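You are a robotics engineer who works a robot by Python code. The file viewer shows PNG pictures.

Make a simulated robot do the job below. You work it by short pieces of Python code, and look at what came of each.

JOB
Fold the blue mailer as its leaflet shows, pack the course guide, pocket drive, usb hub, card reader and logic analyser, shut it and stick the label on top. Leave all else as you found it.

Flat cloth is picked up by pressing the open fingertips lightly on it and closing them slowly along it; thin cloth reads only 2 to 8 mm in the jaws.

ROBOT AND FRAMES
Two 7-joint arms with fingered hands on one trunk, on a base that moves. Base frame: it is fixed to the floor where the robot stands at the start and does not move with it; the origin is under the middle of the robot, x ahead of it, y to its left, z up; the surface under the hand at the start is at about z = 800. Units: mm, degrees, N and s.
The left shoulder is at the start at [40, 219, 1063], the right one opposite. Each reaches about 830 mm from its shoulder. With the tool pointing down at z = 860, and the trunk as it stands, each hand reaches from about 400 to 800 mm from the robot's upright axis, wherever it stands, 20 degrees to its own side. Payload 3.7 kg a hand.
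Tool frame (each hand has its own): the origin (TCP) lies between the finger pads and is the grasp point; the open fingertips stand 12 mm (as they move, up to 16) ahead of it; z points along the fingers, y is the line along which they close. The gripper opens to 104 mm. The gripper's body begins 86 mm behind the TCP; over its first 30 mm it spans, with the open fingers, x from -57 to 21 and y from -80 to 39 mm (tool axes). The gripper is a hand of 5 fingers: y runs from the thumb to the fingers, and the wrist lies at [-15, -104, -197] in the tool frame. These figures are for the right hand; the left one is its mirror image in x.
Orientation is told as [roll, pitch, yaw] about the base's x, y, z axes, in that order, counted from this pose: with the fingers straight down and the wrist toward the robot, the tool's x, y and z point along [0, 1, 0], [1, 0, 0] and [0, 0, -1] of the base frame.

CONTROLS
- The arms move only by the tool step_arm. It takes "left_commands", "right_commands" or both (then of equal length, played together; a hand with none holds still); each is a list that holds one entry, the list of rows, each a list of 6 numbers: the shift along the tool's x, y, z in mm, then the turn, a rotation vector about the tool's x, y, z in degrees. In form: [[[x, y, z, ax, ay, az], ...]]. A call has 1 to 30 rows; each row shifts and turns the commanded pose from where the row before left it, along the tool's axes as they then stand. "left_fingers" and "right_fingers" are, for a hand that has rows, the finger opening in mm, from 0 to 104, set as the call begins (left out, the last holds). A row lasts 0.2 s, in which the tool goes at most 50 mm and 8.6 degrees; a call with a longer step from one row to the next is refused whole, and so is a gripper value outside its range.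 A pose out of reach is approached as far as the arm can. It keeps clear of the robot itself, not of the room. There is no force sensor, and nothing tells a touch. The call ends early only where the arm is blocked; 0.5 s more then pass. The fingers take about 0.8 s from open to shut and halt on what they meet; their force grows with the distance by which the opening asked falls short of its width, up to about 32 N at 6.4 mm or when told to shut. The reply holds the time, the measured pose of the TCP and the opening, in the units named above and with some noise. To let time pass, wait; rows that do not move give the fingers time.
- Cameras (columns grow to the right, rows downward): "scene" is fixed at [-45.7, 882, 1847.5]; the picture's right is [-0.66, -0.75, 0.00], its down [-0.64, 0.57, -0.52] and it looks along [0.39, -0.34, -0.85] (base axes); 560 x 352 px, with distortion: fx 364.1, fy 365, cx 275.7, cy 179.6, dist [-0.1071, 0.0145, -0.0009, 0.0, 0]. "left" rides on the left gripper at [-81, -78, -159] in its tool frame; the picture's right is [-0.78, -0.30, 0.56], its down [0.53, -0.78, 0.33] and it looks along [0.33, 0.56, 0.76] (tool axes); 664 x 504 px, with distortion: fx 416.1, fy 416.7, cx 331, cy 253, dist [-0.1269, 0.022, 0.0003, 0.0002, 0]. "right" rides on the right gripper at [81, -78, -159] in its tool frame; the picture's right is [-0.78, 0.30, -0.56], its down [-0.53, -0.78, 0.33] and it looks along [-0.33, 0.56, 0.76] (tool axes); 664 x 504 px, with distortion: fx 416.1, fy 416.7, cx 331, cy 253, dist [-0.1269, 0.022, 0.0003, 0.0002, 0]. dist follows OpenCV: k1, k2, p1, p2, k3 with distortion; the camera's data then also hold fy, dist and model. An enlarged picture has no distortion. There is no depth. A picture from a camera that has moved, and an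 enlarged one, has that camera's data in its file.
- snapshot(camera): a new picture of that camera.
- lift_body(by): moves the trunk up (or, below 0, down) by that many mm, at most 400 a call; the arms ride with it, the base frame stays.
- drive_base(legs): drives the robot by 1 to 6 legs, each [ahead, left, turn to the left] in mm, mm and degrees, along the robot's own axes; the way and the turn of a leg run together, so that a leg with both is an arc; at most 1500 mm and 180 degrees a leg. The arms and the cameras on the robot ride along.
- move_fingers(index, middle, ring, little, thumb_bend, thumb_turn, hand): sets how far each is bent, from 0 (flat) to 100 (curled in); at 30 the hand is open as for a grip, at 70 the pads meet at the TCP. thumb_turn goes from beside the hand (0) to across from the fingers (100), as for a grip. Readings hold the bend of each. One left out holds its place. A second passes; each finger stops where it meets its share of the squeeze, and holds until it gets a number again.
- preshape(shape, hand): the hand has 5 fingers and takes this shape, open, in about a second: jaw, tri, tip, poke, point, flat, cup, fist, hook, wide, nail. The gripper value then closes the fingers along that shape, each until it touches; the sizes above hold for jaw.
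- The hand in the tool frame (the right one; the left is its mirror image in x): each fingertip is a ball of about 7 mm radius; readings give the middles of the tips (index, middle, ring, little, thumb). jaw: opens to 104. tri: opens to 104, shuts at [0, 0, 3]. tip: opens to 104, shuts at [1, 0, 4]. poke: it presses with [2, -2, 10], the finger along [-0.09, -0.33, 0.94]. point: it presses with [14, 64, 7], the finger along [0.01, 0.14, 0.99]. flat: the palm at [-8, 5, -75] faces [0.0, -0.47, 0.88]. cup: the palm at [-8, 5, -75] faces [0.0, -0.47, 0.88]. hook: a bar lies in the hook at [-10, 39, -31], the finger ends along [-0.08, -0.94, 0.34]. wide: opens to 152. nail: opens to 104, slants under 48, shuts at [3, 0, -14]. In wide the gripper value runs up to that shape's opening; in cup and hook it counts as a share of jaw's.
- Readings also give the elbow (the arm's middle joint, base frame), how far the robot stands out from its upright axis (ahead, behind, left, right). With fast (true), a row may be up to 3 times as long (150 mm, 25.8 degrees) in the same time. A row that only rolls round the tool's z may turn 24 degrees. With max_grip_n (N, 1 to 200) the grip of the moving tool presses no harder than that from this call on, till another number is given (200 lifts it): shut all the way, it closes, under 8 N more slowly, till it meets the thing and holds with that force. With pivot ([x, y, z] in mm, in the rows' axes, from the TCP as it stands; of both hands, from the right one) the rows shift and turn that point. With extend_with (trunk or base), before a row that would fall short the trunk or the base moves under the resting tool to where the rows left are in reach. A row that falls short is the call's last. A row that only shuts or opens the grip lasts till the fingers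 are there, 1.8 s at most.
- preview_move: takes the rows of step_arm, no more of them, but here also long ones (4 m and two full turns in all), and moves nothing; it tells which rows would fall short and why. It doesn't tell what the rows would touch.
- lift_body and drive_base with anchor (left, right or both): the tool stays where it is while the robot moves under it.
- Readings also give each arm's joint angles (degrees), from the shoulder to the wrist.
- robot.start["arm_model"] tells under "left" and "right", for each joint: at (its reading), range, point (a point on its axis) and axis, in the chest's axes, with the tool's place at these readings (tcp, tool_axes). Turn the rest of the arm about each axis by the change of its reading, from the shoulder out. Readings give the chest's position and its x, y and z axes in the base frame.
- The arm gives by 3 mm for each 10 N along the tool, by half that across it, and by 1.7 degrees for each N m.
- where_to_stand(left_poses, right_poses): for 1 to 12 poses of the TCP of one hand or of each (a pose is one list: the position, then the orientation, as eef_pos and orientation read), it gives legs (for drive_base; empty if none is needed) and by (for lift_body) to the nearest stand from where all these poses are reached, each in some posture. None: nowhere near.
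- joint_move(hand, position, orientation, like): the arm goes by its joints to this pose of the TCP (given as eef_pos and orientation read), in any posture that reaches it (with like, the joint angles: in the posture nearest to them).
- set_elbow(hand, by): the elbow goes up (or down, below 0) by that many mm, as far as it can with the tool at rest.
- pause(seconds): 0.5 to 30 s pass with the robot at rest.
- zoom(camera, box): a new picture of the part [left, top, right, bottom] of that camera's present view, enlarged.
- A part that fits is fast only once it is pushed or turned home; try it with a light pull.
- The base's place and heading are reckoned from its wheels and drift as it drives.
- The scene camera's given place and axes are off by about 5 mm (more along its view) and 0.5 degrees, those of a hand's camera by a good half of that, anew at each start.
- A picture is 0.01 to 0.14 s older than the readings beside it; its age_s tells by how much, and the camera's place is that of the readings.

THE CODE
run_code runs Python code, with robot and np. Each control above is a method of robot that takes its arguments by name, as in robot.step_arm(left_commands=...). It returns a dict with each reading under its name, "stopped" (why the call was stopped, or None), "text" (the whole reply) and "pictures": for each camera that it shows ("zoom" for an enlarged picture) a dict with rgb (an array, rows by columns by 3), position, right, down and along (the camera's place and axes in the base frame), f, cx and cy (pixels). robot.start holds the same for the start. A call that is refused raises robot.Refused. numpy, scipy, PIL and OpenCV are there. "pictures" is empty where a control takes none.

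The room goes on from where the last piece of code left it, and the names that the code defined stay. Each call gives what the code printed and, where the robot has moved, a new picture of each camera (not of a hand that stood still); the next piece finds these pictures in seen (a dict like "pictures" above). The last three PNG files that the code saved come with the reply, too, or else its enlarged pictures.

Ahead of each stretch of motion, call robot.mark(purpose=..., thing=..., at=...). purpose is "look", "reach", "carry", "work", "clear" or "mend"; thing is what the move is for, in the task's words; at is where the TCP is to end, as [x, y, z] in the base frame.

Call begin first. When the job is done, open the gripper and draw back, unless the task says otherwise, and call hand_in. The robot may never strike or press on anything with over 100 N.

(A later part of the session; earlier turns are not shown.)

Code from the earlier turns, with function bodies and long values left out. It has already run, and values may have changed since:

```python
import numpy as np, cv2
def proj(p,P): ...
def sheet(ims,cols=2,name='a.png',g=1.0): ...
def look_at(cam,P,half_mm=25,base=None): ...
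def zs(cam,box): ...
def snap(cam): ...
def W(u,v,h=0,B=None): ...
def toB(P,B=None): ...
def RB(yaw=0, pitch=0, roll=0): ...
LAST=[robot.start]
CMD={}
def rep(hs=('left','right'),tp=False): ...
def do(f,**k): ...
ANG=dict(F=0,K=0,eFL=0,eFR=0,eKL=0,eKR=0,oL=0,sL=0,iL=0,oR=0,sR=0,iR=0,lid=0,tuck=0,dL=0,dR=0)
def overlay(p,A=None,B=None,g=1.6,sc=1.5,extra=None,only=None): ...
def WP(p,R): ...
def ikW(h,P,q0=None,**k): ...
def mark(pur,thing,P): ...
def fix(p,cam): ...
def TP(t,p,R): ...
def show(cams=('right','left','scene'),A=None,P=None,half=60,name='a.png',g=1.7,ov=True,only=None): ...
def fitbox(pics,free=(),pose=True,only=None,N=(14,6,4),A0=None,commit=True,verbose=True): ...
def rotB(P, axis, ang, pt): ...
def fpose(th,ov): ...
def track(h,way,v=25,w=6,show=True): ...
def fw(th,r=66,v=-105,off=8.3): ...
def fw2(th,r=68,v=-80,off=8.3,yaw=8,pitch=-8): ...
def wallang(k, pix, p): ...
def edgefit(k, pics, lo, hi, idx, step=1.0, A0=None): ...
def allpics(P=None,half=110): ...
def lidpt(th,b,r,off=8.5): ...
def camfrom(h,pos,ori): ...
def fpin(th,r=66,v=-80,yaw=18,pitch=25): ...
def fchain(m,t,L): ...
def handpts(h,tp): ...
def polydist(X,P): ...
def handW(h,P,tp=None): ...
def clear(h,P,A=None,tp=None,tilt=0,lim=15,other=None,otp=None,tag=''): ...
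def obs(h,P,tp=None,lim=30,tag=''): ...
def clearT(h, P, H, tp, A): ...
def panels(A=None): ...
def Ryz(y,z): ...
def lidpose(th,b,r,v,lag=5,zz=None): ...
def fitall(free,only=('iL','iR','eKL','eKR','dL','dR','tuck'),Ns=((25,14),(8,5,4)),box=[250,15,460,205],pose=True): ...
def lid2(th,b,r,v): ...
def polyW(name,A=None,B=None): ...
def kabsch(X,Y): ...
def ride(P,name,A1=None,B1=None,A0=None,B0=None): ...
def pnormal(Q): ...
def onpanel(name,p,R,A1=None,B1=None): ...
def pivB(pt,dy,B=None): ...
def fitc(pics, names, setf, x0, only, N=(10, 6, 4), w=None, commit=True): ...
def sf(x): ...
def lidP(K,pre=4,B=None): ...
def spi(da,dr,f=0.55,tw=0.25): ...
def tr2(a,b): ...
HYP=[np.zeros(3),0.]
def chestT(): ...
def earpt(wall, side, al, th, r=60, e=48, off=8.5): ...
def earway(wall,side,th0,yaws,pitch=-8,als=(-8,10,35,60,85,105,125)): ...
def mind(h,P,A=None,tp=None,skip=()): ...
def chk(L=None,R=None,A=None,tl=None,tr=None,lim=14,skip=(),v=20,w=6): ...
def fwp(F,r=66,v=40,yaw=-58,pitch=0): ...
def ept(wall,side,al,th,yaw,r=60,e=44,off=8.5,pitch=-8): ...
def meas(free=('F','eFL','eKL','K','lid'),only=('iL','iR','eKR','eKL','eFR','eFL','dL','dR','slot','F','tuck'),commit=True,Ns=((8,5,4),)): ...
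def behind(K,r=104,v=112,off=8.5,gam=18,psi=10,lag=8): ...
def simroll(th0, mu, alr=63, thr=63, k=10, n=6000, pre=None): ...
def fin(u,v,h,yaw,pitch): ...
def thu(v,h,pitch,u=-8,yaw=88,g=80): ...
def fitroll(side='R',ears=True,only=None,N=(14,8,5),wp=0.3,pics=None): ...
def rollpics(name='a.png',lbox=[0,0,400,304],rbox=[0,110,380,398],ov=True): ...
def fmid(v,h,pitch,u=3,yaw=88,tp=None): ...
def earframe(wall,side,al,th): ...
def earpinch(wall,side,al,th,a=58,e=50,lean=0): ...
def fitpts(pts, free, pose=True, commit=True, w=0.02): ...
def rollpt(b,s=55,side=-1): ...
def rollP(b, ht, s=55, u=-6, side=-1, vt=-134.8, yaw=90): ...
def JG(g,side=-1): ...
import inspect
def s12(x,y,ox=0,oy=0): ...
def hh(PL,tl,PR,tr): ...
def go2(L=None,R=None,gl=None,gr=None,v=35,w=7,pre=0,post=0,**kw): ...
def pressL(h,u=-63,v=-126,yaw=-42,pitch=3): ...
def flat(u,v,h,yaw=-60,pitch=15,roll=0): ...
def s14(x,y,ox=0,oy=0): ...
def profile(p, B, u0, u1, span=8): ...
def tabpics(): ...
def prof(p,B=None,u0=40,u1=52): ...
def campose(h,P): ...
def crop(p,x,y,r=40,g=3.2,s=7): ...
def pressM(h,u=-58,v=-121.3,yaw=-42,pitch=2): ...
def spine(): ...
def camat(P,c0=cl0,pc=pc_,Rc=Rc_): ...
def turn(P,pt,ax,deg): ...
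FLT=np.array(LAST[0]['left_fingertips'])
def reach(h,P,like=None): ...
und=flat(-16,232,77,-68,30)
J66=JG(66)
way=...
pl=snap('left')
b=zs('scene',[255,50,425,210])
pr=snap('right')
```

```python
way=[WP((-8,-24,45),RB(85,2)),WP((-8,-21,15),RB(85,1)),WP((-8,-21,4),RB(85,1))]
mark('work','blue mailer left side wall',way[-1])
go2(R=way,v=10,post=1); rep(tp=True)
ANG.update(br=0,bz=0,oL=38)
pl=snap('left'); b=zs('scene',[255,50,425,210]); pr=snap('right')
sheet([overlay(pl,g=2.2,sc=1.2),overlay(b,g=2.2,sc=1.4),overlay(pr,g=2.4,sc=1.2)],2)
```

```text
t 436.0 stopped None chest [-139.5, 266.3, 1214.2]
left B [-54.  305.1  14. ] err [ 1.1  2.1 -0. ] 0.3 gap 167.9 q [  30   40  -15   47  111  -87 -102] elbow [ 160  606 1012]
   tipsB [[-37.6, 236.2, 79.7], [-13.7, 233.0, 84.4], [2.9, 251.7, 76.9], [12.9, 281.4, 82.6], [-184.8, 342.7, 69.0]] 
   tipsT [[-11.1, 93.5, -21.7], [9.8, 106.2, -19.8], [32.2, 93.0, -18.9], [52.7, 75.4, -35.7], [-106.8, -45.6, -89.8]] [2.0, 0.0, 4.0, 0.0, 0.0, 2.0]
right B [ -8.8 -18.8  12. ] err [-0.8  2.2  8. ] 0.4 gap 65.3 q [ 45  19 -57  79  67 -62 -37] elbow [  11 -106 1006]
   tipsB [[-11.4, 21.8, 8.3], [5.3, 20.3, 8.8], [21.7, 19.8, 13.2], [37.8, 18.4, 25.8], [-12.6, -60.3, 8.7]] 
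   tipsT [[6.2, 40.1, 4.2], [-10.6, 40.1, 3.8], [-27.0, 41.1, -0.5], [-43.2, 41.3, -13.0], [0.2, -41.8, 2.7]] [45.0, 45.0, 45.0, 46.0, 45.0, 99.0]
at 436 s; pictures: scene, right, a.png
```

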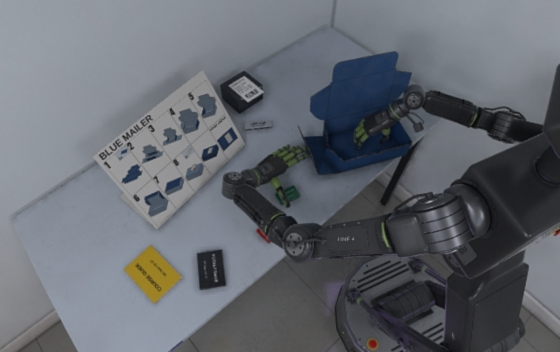

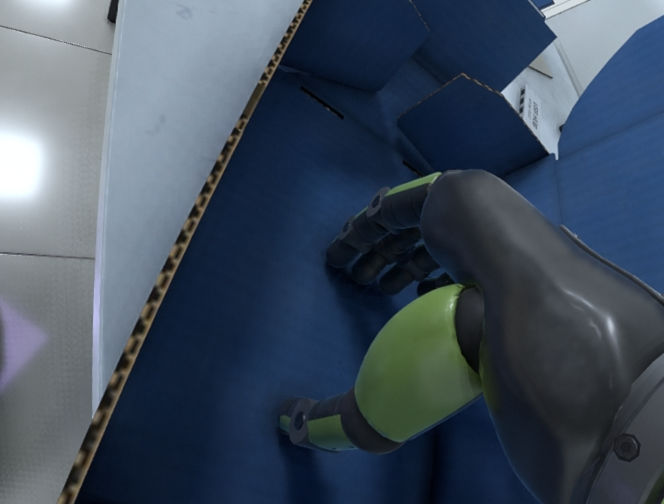

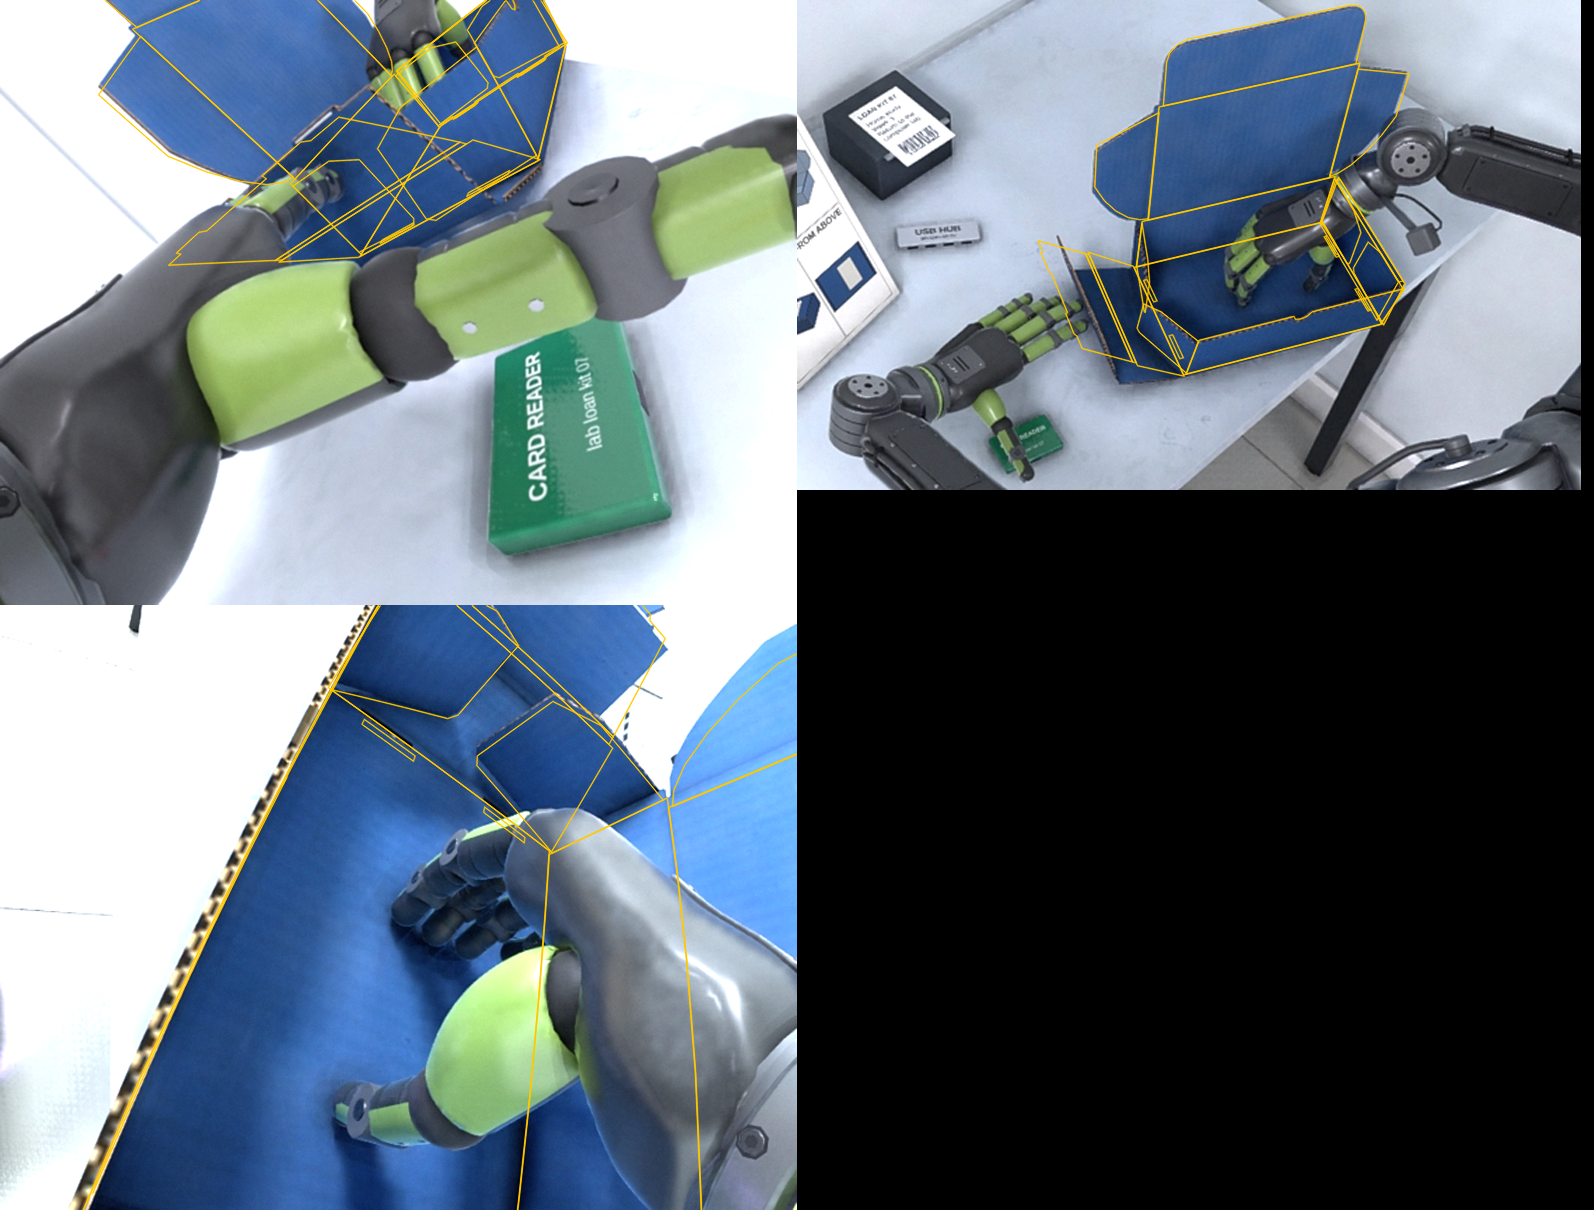

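```python
pl=zs('left',[170,20,500,270]); b=zs('scene',[280,110,373,168]); pr=zs('right',[270,0,600,250])
sheet([overlay(pl,g=2.4,sc=1.2,only=['none']),overlay(b,g=2.6,sc=1.4,only=['none']),overlay(pr,g=2.8,sc=1.2,only=['none'])],2)
```

```text
at 436 s; pictures: a.png
```

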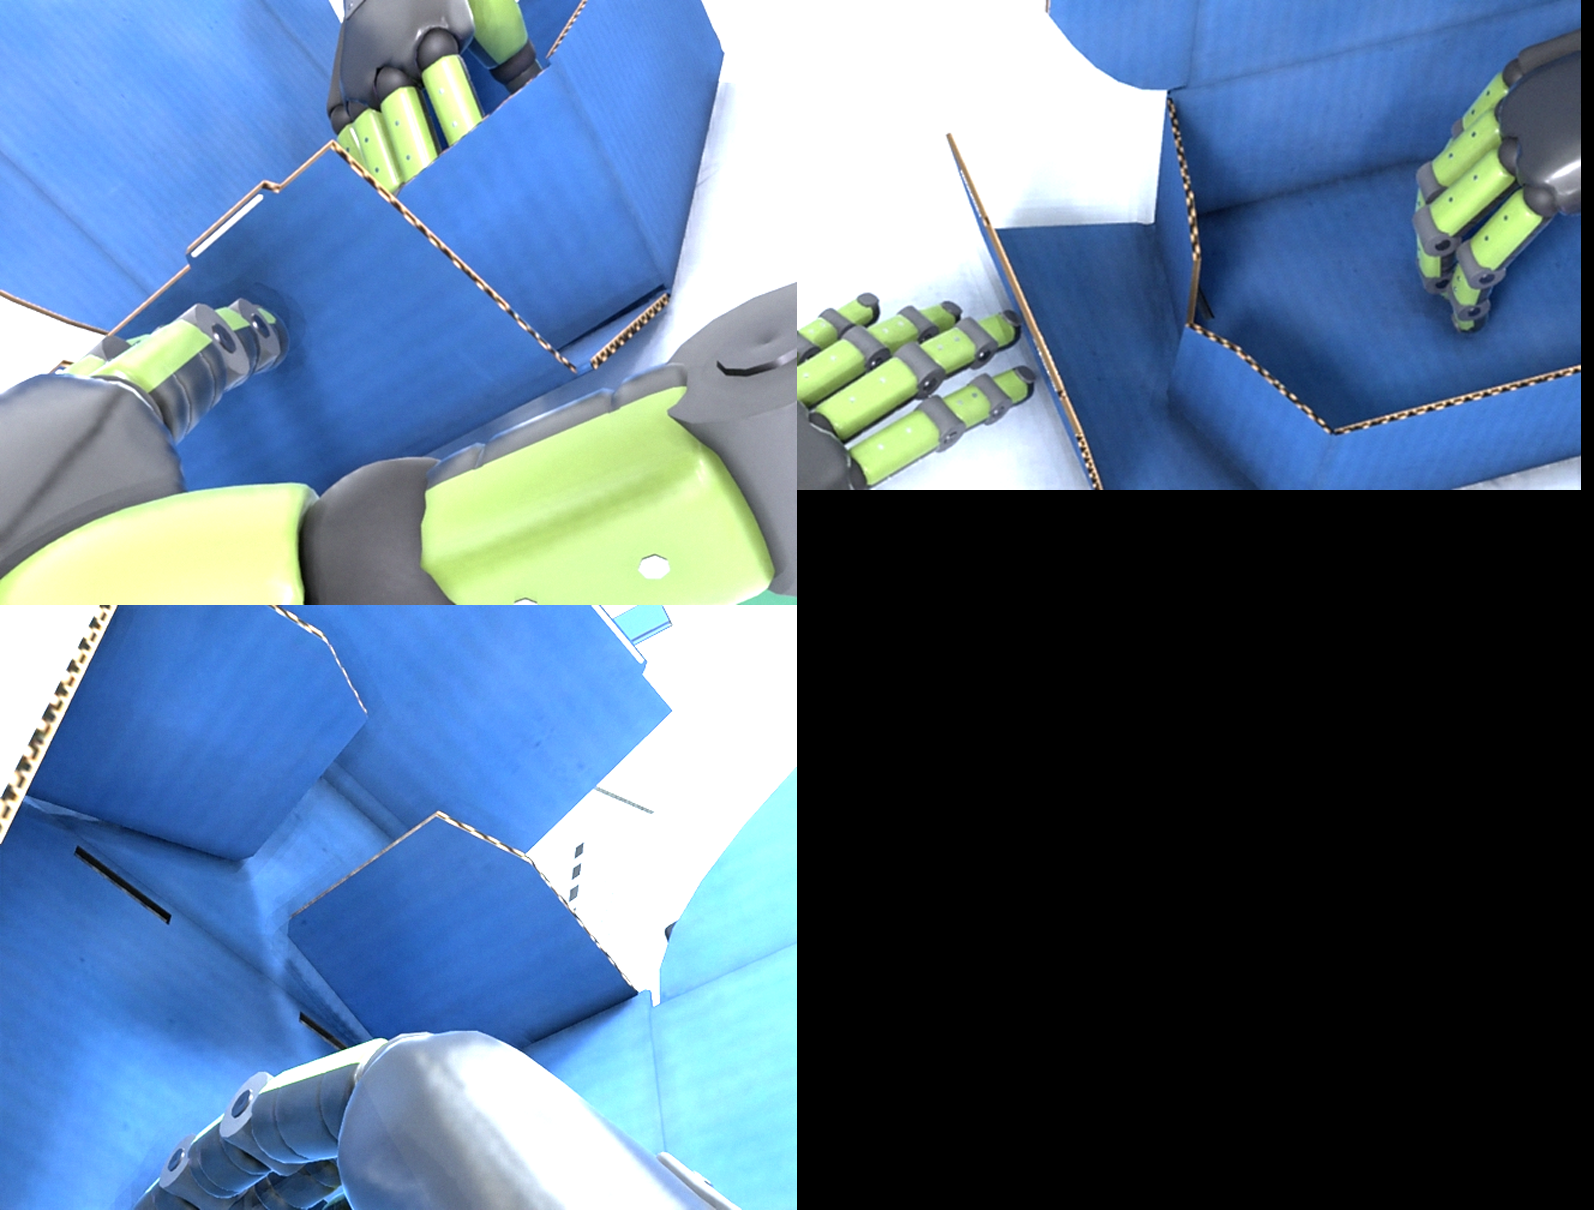

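```python
ANG.update(oL=14,sL=28,iL=28)
pts=[(pl,'iL',1,s12(334,144)),(pl,'iL',0,s12(573,368)),(pl,'oL',1,s12(594,366)),(pl,'oL',0,s12(669,296)),(pl,'F',7,s12(548,62)),
(b,'iL',10,s14(950,135,797)),(b,'oL',3,s14(1153,223,797)),(b,'K',2,s14(1170,94,797)),(b,'F',7,s14(1333,432,797)),(b,'eFL',3,s14(1187,327,797)),(b,'eKL',3,s14(1197,257,797)),(b,'eKL',2,s14(1192,322,797)),
(pr,'iL',10,s12(672,711,0,605)),(pr,'slotLF',1,s12(75,853,0,605)),(pr,'slotLF',0,s12(168,923,0,605)),(pr,'slotLK',0,s12(300,1019,0,605)),(pr,'eKL',3,s12(438,813,0,605)),(pr,'eKL',2,s12(290,918,0,605)),(pr,'eFL',3,s12(367,713,0,605)),(pr,'eFL',1,s12(240,860,0,605)),(pr,'K',2,s12(645,992,0,605))]
fitpts(pts,['oL','bL','F','K','eFL','eKL'])
PP=panels()
for k in('eFL','eKL'):
    p=PP[k][1]; print(k,p.round(1),'slope',np.degrees(np.arctan2(p[2]-1.5-1.45,p[1]+1.2-125.6)).round())
rep(tp=True)
```

```text
res mm [ 1.3  2.6  1.2  2.1  3.7  1.2  2.5  0.8  1.   1.   1.8 11.2  1.2  1.4
  1.3  1.8  1.4  0.3  0.9  2.1  2.2] [338.2 135.8 -25.1] {'oL': 15.9, 'bL': 60.7, 'F': 84.5, 'K': 83.8, 'eFL': 66.6, 'eKL': 79.4}
eFL [-14.7 151.7  10.4] slope 15.0
eKL [ 10.1 136.   11.7] slope 37.0
t 436.0 stopped None chest [-139.5, 266.3, 1214.2]
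left B [-50.2 299.1  14. ] err [ 1.1  2.1 -0. ] 0.3 gap 167.9 q [  30   40  -15   47  111  -87 -102] elbow [ 160  606 1012]
   tipsB [[-34.1, 230.1, 79.7], [-10.2, 226.9, 84.4], [6.4, 245.5, 76.9], [16.6, 275.1, 82.6], [-180.8, 337.4, 69.0]] 
   tipsT [[-11.1, 93.5, -21.7], [9.8, 106.2, -19.8], [32.2, 93.0, -18.9], [52.7, 75.4, -35.7], [-106.8, -45.6, -89.8]] [2.0, 0.0, 4.0, 0.0, 0.0, 2.0]
right B [ -6.4 -24.9  12. ] err [-0.8  2.2  8. ] 0.4 gap 65.3 q [ 45  19 -57  79  67 -62 -37] elbow [  11 -106 1006]
   tipsB [[-8.9, 15.6, 8.3], [7.8, 14.1, 8.8], [24.2, 13.5, 13.2], [40.3, 12.0, 25.8], [-10.5, -66.5, 8.7]] 
   tipsT [[6.2, 40.1, 4.2], [-10.6, 40.1, 3.8], [-27.0, 41.1, -0.5], [-43.2, 41.3, -13.0], [0.2, -41.8, 2.7]] [45.0, 45.0, 45.0, 46.0, 45.0, 99.0]
at 436 s; pictures: none, as the robot has not moved
```

```python
FI=np.array([-11,92.5,-20.5])
def earp(al,rho=49,h=53,off=8.4,yaw=-90,pitch=8,roll=14):
    a=np.radians(al); p=np.array([-86.6,122.5])+rho*np.array([np.sin(a),np.cos(a)])+off*np.array([-np.cos(a),np.sin(a)])
    return TP(FI,(p[0],p[1],h),RB(yaw,pitch,roll))
Arest={'oL':5,'sL':15,'iL':15}
w1=[flat(-14,256,98,-72,28),flat(-18,252,122,-78,22,4),flat(-22,205,112,-85,14,10),TP(FI,(-45,178,62),RB(-88,9,14)),earp(66,off=26)]
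w2=[earp(66,off=20),earp(80,off=14),earp(95),earp(115),earp(135),earp(150),earp(160)]
chk(L=w1,tl=FLT,A=Arest,lim=14)
for al,P in zip((66,80,95,115,135,150,160),w2):
    clear('left',P,{**Arest,'eFL':al},FLT,lim=10,other=CMD['right']); 
obs('left',w2[0],FLT); obs('left',w2[-1],FLT)
```

```text
rows 10 {('left', 'eFL'): (1, 'middletip', 9)}
left max err 0.0 end q [35, 45, -34, 69, 100, -78, -103] elbow [174.0, 619.0, 1035.0] min y elbow/wrist 601 512 min z elbow 1026
    q4 38.0 69.0 q6 -96.0 -78.0
 left [-31, 249, 23] eFL:middletip -5
 left [-22, 234, 23] eFL:middletip -7; eKL:ringtip 4
 left [-18, 215, 23] eFL:middletip -7; eKL:ringtip 1
 left [-20, 198, 23] eFL:middletip 0; eKL:littletip 2
 left [-27, 183, 23] eFL:indextip 0
 left [-36, 173, 23] eFL:indextip 0
 left [-43, 168, 23] eFL:indextip 0
    q [36, 45, -35, 69, 100, -77, -102] e 0 elb [175, 617, 1035] reader:thumb 22
    q [32, 43, -38, 83, 95, -69, -90] e 0 elb [165, 613, 1021]
at 436 s; pictures: none, as the robot has not moved
```

```python
w1[-1]=earp(66,off=32)
mark('mend','blue mailer front left ear',w2[-1])
PRh=WP((-6,-27,2),RB(85,1)); 
go2(L=w1+w2[:1],R=[(CMD['right'][0]-[0,0,1.5],CMD['right'][1])],v=30,w=6)
go2(L=w2[1:],v=16,w=6); rep(tp=True)
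ANG.update(Arest); ANG['eFL']=158
b=zs('scene',[270,80,420,190]); pr=snap('right')
sheet([overlay(b,g=2.4,sc=1.4),overlay(pr,g=2.4,sc=1.2)],2)
```

```text
t 439.9 stopped None chest [-140.8, 265.3, 1213.9]
left B [-43.4 169.7  23.5] err [-0.1  1.6  0. ] 0.4 gap 168.0 q [ 28  39 -29  83  89 -75 -89] elbow [152 599 999]
   tipsB [[-61.7, 78.9, 55.2], [-38.8, 71.5, 54.9], [-19.2, 80.5, 62.2], [-2.9, 100.4, 80.9], [-167.3, 226.7, 77.7]] 
   tipsT [[-10.7, 94.7, -22.1], [11.4, 101.4, -15.3], [32.2, 93.0, -18.9], [52.7, 75.4, -35.7], [-106.8, -45.6, -89.8]] [0.0, 4.0, 4.0, 0.0, 0.0, 2.0]
right B [ -5.8 -26.1  12.4] err [-0.1  1.   9.9] 0.5 gap 61.8 q [ 45  19 -57  79  67 -62 -37] elbow [  13 -108 1007]
   tipsB [[-8.7, 11.6, 8.6], [8.8, 11.0, 10.3], [25.0, 12.2, 13.3], [41.2, 10.8, 26.0], [-10.7, -68.2, 9.4]] 
   tipsT [[6.5, 37.3, 4.1], [-11.0, 38.3, 2.5], [-27.0, 41.1, -0.5], [-43.3, 41.3, -13.2], [1.0, -42.4, 2.6]] [47.0, 46.0, 45.0, 45.0, 47.0, 99.0]
at 440 s; pictures: scene, right, left, a.png
```

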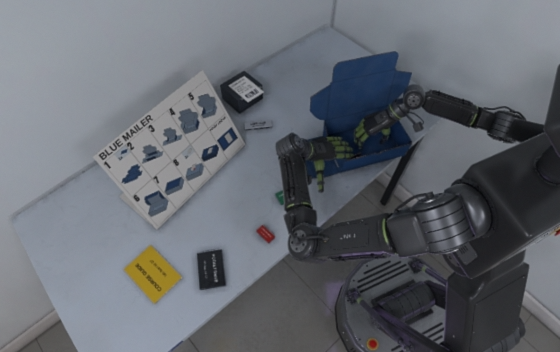

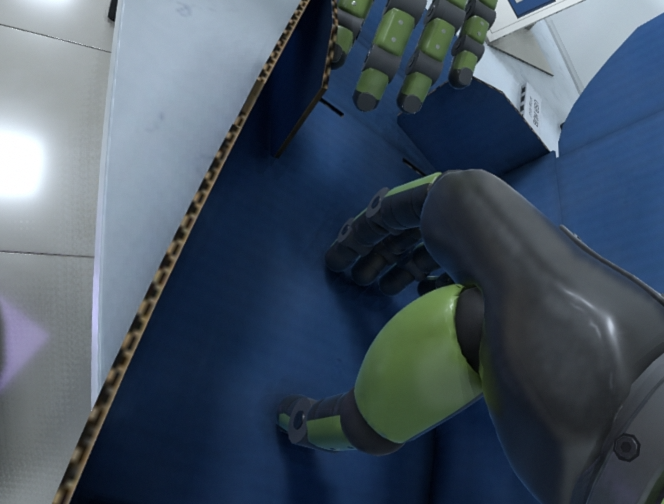

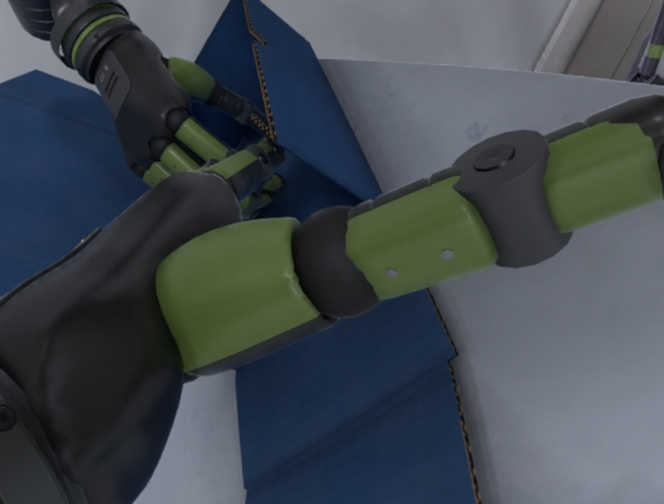

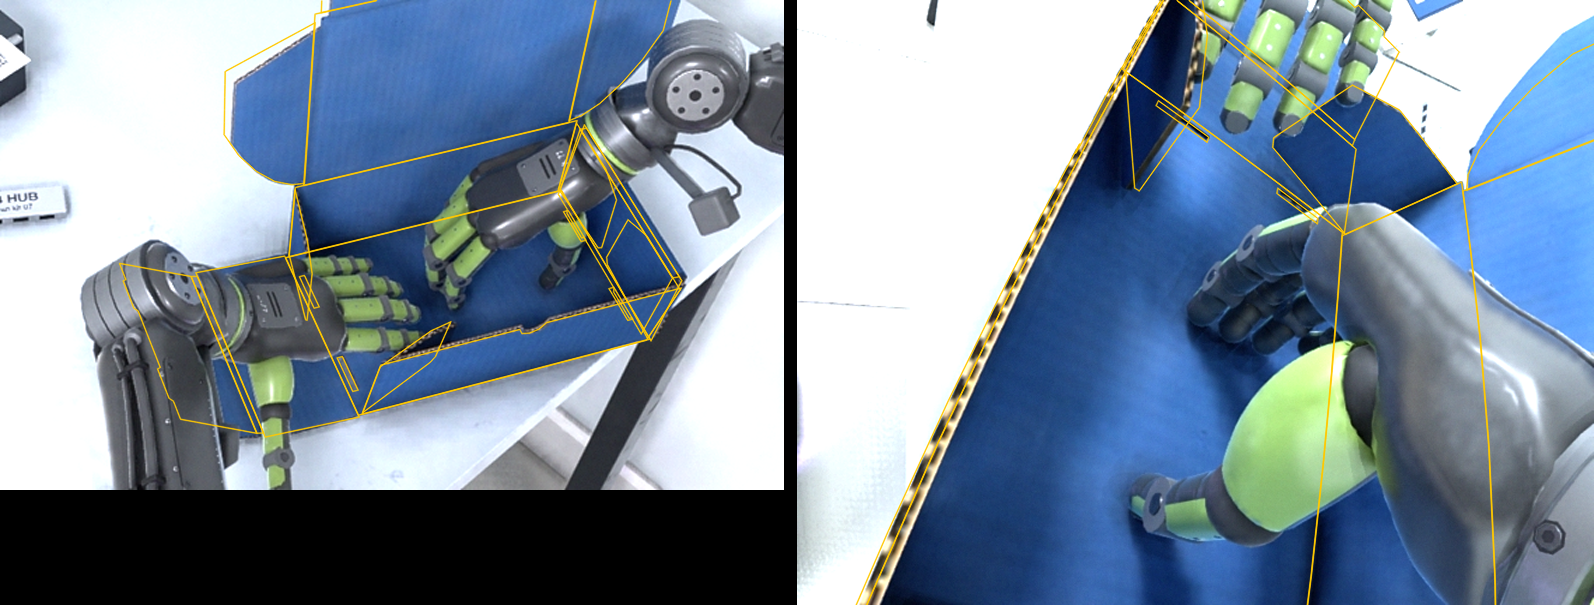

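```python
do(robot.pause,seconds=10)
pl=snap('left')
ims=[]
for o,bb in[(0,24),(3,34)]:
    ims.append(overlay(pl,{'oL':o,'sL':bb/2,'iL':bb/2},g=2.2,sc=1.2,only=['oL','iL','F']))
sheet(ims,2)
for bb in(0,15,25,35):
    Q=panels({'oL':1,'sL':bb/2,'iL':bb/2})['iL']; uv=proj(pl,[W(*(Q[0]+(Q[1]-Q[0])*t)) for t in(0,.3,.5,.7,1)]); print(bb,uv.round().tolist())
```

```text
0 [[455.0, 374.0], [477.0, 432.0], [493.0, 477.0], [511.0, 525.0], [540.0, 607.0]]
15 [[454.0, 373.0], [466.0, 429.0], [474.0, 474.0], [484.0, 524.0], [500.0, 614.0]]
25 [[453.0, 373.0], [457.0, 425.0], [460.0, 467.0], [462.0, 516.0], [466.0, 606.0]]
35 [[452.0, 372.0], [448.0, 418.0], [444.0, 456.0], [438.0, 500.0], [427.0, 585.0]]
at 451 s; pictures: scene, left, a.png
```

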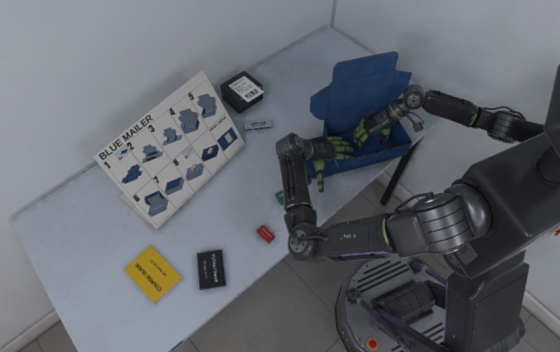

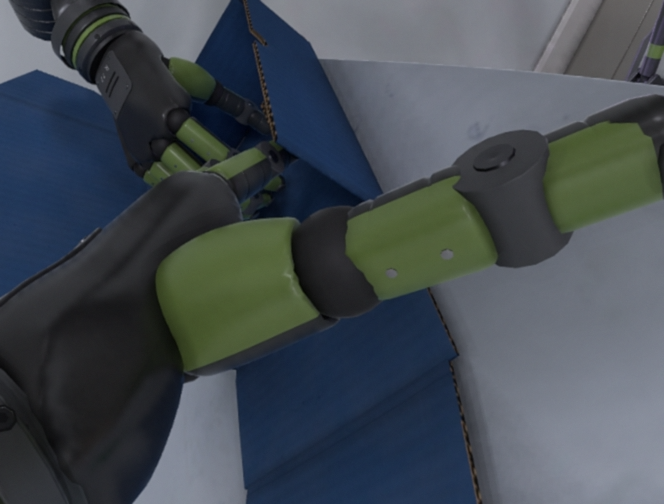

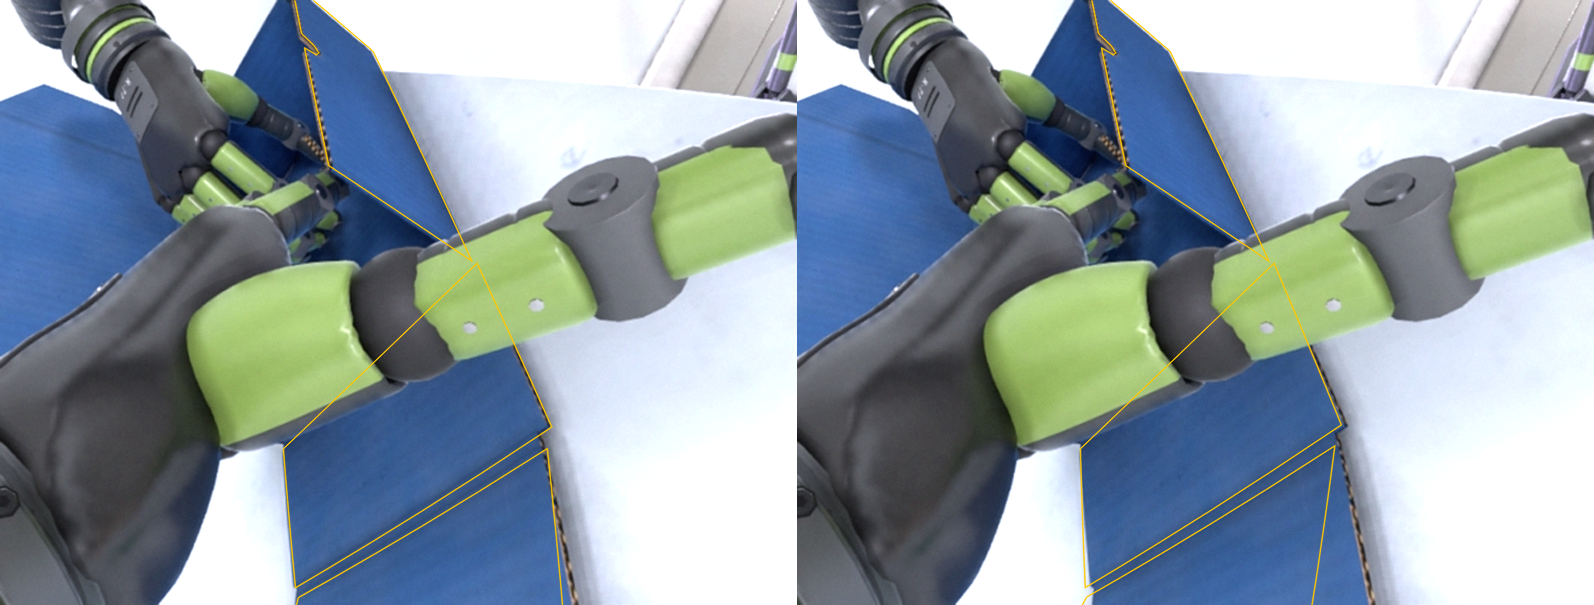

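```python
Arest={'oL':1,'sL':8.5,'iL':8.5}; ANG.update(Arest); ANG['eFL']=90
stage=flat(-15,305,22,-60,21)
way=[TP(FI,(-57,105,60),RB(-90,8,14)),TP(FI,(-54,150,68),RB(-88,10,13)),flat(-25,235,72,-75,15,7),flat(-17,298,52,-63,20,1),stage]
chk(L=way,tl=FLT,lim=14,skip=('eFL',))
und=flat(-15,263,10.5,-60,21)
clear('left',und,None,FLT,lim=20); obs('left',und,FLT); obs('left',stage,FLT)
mark('reach','blue mailer left side wall',stage)
go2(L=way,v=30,w=6); rep(tp=True)
pl=snap('left'); pr=snap('right'); pz=look_at('left',W(-25,285,20),45,pl)
sheet([overlay(pl,g=2.0,sc=1.2),overlay(pr,g=2.4,sc=1.2),overlay(pz,g=2.0,sc=1.2,only=['iL'])],2)
```

```text
rows 13 {('left', 'eKL'): (13, 'littletip', 1), ('left', 'iL'): (10, 'indextip', 12), ('left', 'table'): (-6, 'thumb', 12)}
left max err 0.0 end q [34, 42, -14, 32, 102, -86, -109] elbow [172.0, 608.0, 1026.0] min y elbow/wrist 606 457 min z elbow 1013
    q4 32.0 80.0 q6 -86.0 -76.0
 left [-68, 336, -39] iL:index -7; table:thumb -18
    q [24, 38, -6, 46, 98, -82, -101] e 0 elb [141, 607, 995] reader:thenar 2
    q [33, 40, -8, 32, 97, -87, -108] e 0 elb [171, 603, 1021] 
t 452.9 stopped None chest [-139.0, 267.0, 1213.9]
left B [-66.8 380.  -29.5] err [ 1.2  2.5 -1.9] 0.2 gap 167.1 q [  34   42  -16   33  105  -84 -109] elbow [ 173  612 1025]
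   tipsB [[-38.5, 306.3, 22.2], [-13.1, 307.5, 19.9], [0.9, 326.8, 21.7], [7.5, 356.5, 31.1], [-196.9, 391.4, 37.5]] 
   tipsT [[-12.2, 91.4, -20.2], [10.4, 101.4, -13.8], [32.2, 93.0, -18.9], [52.7, 75.4, -35.7], [-106.8, -45.6, -89.8]] [4.0, 4.0, 4.0, 0.0, 0.0, 2.0]
right B [ -5.8 -26.   12.4] err [-0.2  1.2  9.9] 0.4 gap 62.3 q [ 45  19 -57  79  67 -62 -36] elbow [  13 -108 1006]
   tipsB [[-8.8, 11.8, 8.7], [8.7, 11.2, 10.3], [24.9, 12.4, 13.4], [41.1, 10.9, 26.1], [-9.5, -67.4, 9.9]] 
   tipsT [[6.5, 37.3, 4.1], [-11.0, 38.3, 2.5], [-27.0, 41.1, -0.5], [-43.3, 41.3, -13.2], [-0.2, -41.6, 2.1]] [47.0, 46.0, 45.0, 45.0, 47.0, 99.0]
at 453 s; pictures: scene, left, a.png
```

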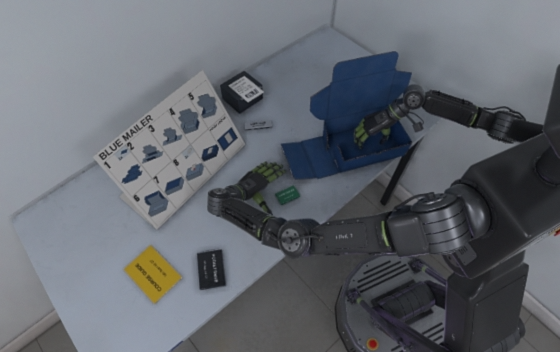

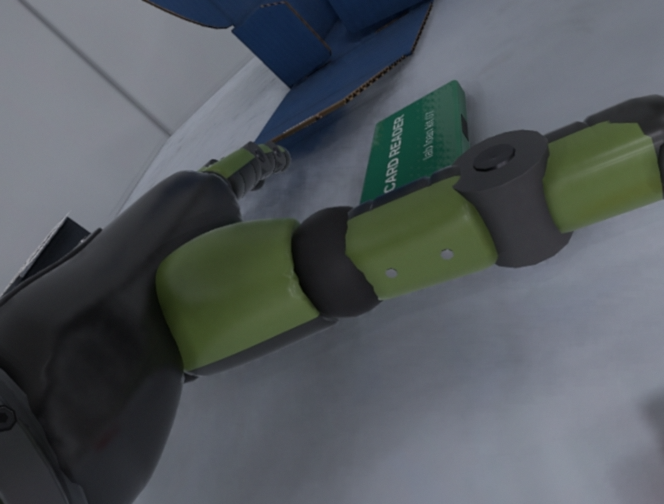

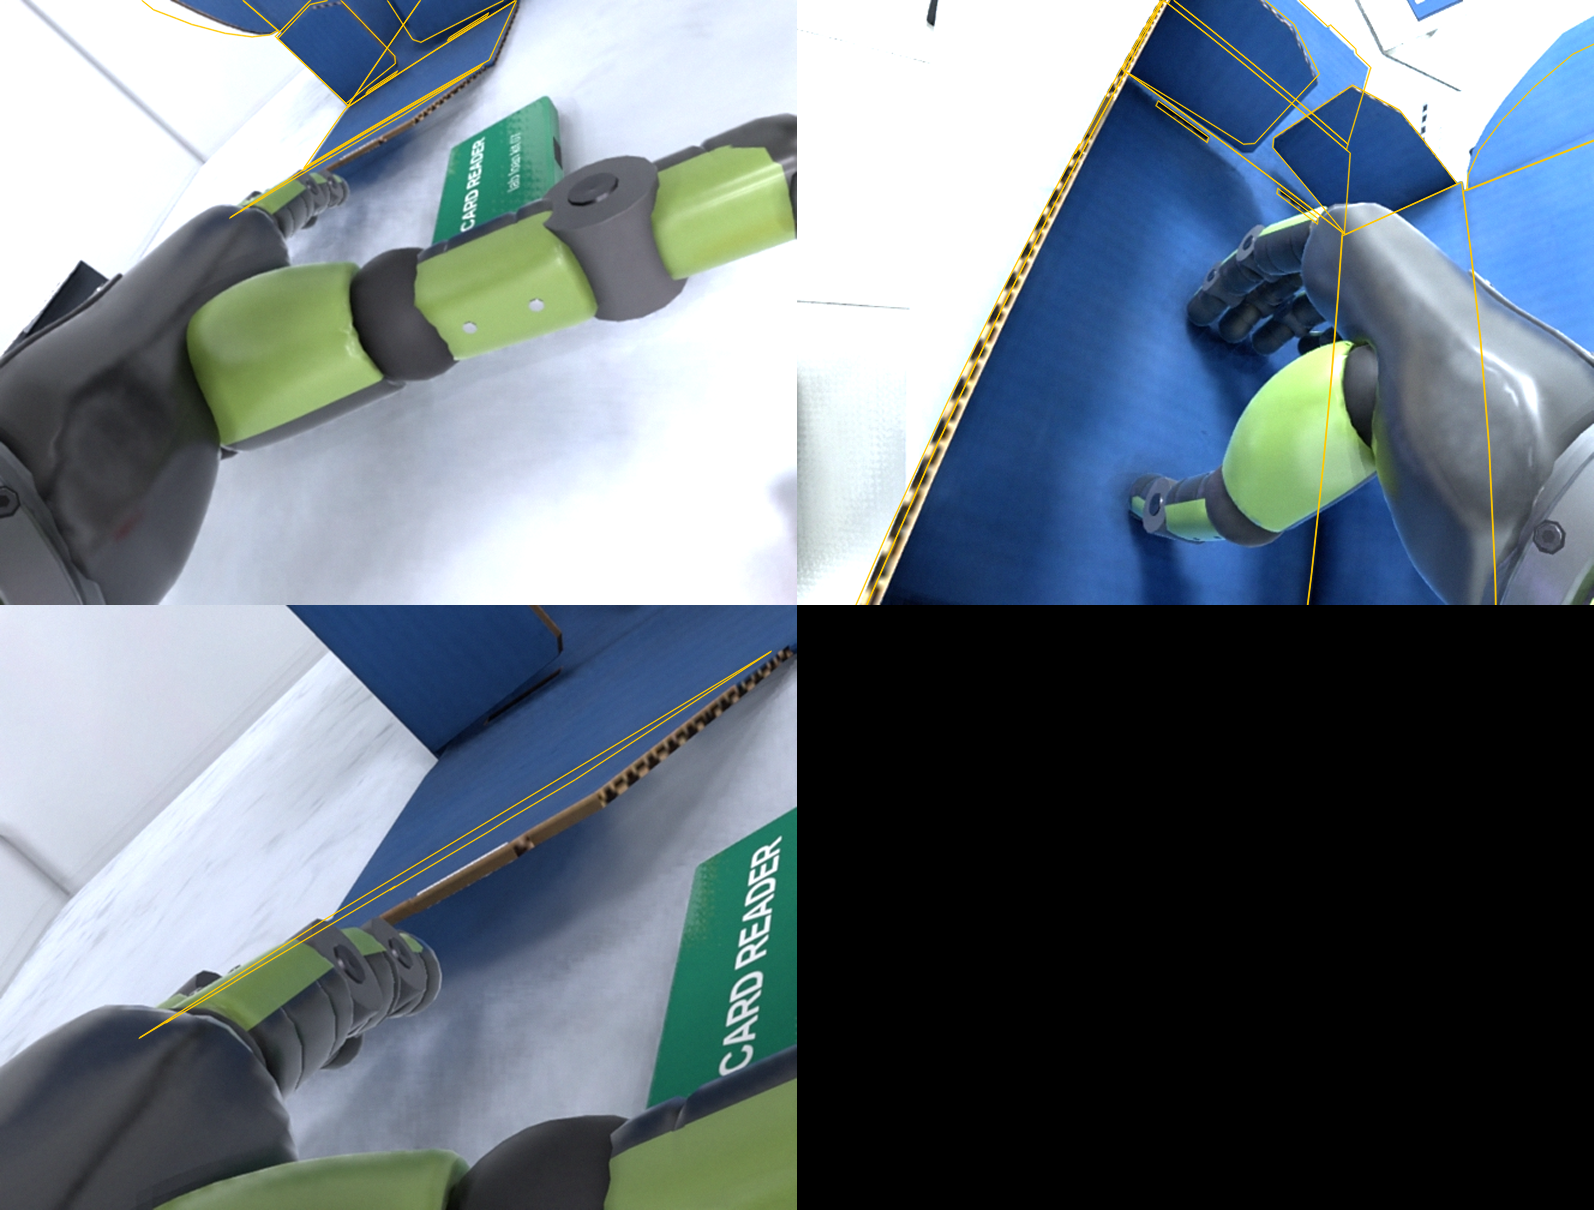

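```python
ANG.update(eFL=92,sL=7,iL=7)
w1=[flat(-15,297,12.5,-60,17),flat(-15,275,11.5,-60,17)]
w2=[flat(-15,264,17,-61,18),flat(-15,250,28,-63,19),flat(-15,232,43,-67,20),flat(-14,208,55,-72,21),flat(-14,184,64,-77,22)]
track('left',w1+w2)
mark('work','blue mailer left side wall',w2[-1])
go2(L=w1+w2,v=13,w=4); rep(tp=True)
ANG.update(oL=50,sL=14,iL=14)
pl=snap('left'); pr=snap('right'); b=zs('scene',[270,80,420,190])
sheet([overlay(pl,g=2.0,sc=1.2,only=['oL','iL','F']),overlay(pr,g=2.4,sc=1.2),overlay(b,g=2.4,sc=1.4)],2)
```

```text
left max err 0.0 end q [34, 38, -22, 51, 103, -88, -99] elbow [177.0, 591.0, 1016.0] min y elbow/wrist 591 561 min z elbow 1005
t 455.6 stopped None chest [-139.7, 265.6, 1215.8]
left B [-42.3 269.   12.2] err [ 0.9  1.  -0.6] 0.4 gap 168.1 q [ 35  39 -23  50 104 -88 -99] elbow [ 178  591 1018]
   tipsB [[-35.3, 190.3, 65.6], [-12.2, 183.8, 67.8], [7.2, 199.6, 64.7], [22.0, 226.3, 73.6], [-163.5, 318.8, 78.5]] 
   tipsT [[-11.3, 92.6, -19.8], [9.7, 104.2, -17.6], [32.2, 93.0, -18.9], [52.7, 75.4, -35.7], [-106.8, -45.6, -89.8]] [2.0, 2.0, 4.0, 0.0, 0.0, 2.0]
right B [ -5.8 -26.   12.4] err [-0.2  1.2  9.9] 0.5 gap 62.3 q [ 45  19 -57  79  67 -62 -37] elbow [  14 -112 1009]
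   tipsB [[-8.8, 11.8, 8.6], [8.7, 11.2, 10.3], [24.9, 12.4, 13.3], [41.1, 11.0, 26.0], [-9.5, -67.4, 9.9]] 
   tipsT [[6.5, 37.3, 4.1], [-11.0, 38.3, 2.5], [-27.0, 41.1, -0.5], [-43.3, 41.3, -13.2], [-0.2, -41.6, 2.1]] [47.0, 46.0, 45.0, 45.0, 47.0, 99.0]
at 456 s; pictures: scene, left, a.png
```

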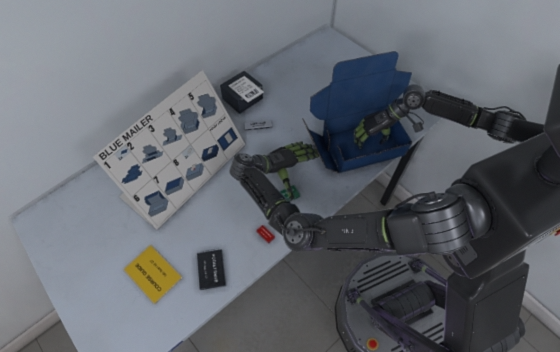

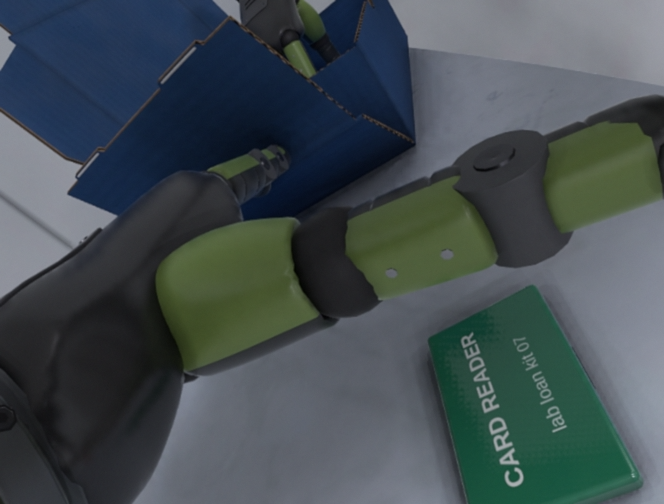

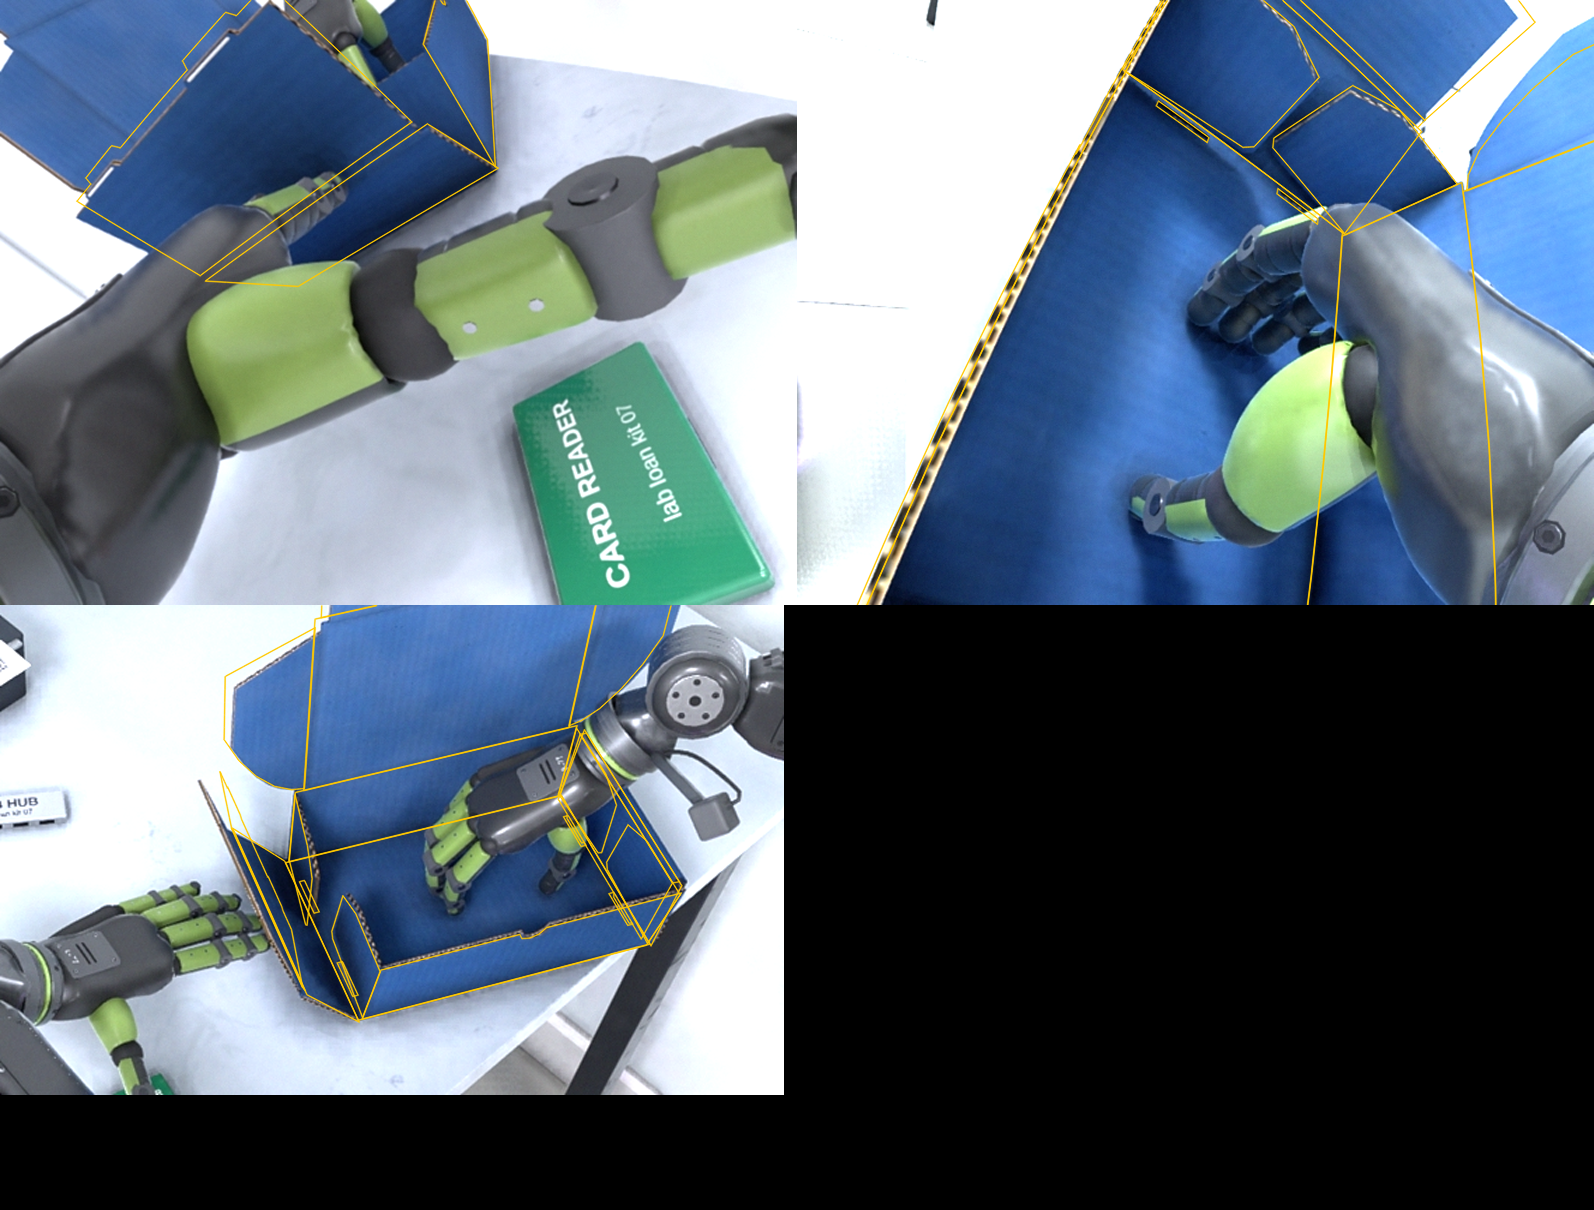

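```python
w1=[flat(-13,165,78,-81,25),flat(-12,148,95,-84,28),flat(-11,133,114,-87,31),flat(-10,120,130,-88,33)]
J80L=JG(80,1)
def finL(u,v,h,yaw,pitch,g=80): return TP((2.5,g/2+7,4),(u,v,h),RB(yaw,pitch))
w2=[finL(-10,135,112,-89,40),finL(-8,116,126,-90,46)]
track('left',w1+w2)
mark('work','blue mailer left side wall',w2[-1])
go2(L=w1,v=16,w=4); rep(('left',))
go2(L=w2,gl=80,v=14,w=4,pre=5); rep(tp=True)
ANG.update(oL=78,sL=20,iL=20)
pl=snap('left'); pr=snap('right'); b=zs('scene',[270,80,420,190])
sheet([overlay(pl,g=2.0,sc=1.2,only=['oL','iL','F']),overlay(pr,g=2.4,sc=1.2),overlay(b,g=2.4,sc=1.4)],2)
```

```text
left max err 0.0 end q [46, 26, -25, 37, 117, -102, -102] elbow [216.0, 512.0, 1029.0] min y elbow/wrist 512 465 min z elbow 1024
t 457.7 stopped None chest [-139.7, 265.1, 1215.8]
left B [-22.8 198.4  62.6] err [-0.6  1.7 -0.3] 0.4 gap 167.4 q [  43   30  -24   44  106  -98 -101] elbow [ 207  542 1026]
t 460.9 stopped None chest [-140.9, 265.4, 1214.7]
left B [ -8.4 153.8  95. ] err [2.1 2.3 0. ] 0.4 gap 80.1 q [  46   24  -21   36  112 -103 -102] elbow [ 214  506 1027]
   tipsB [[-14.6, 117.5, 126.3], [3.1, 118.3, 126.2], [18.9, 121.0, 129.8], [35.7, 131.6, 139.5], [-8.5, 185.3, 58.6]] 
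   tipsT [[-6.5, 47.7, 4.5], [11.2, 47.2, 4.0], [27.0, 48.0, -0.6], [43.7, 47.8, -15.0], [0.2, -48.0, 2.6]] [39.0, 39.0, 39.0, 39.0, 39.0, 99.0]
right B [ -5.8 -26.   12.4] err [-0.2  1.2  9.9] 0.4 gap 62.1 q [ 45  19 -57  79  67 -62 -37] elbow [  14 -112 1009]
   tipsB [[-7.7, 12.3, 8.8], [8.7, 11.2, 10.3], [24.9, 12.4, 13.4], [41.1, 10.9, 26.1], [-9.5, -67.4, 9.9]] 
   tipsT [[5.5, 37.9, 4.0], [-11.0, 38.3, 2.5], [-27.0, 41.1, -0.5], [-43.3, 41.3, -13.2], [-0.2, -41.6, 2.1]] [47.0, 46.0, 45.0, 45.0, 47.0, 99.0]
at 461 s; pictures: scene, left, a.png
```

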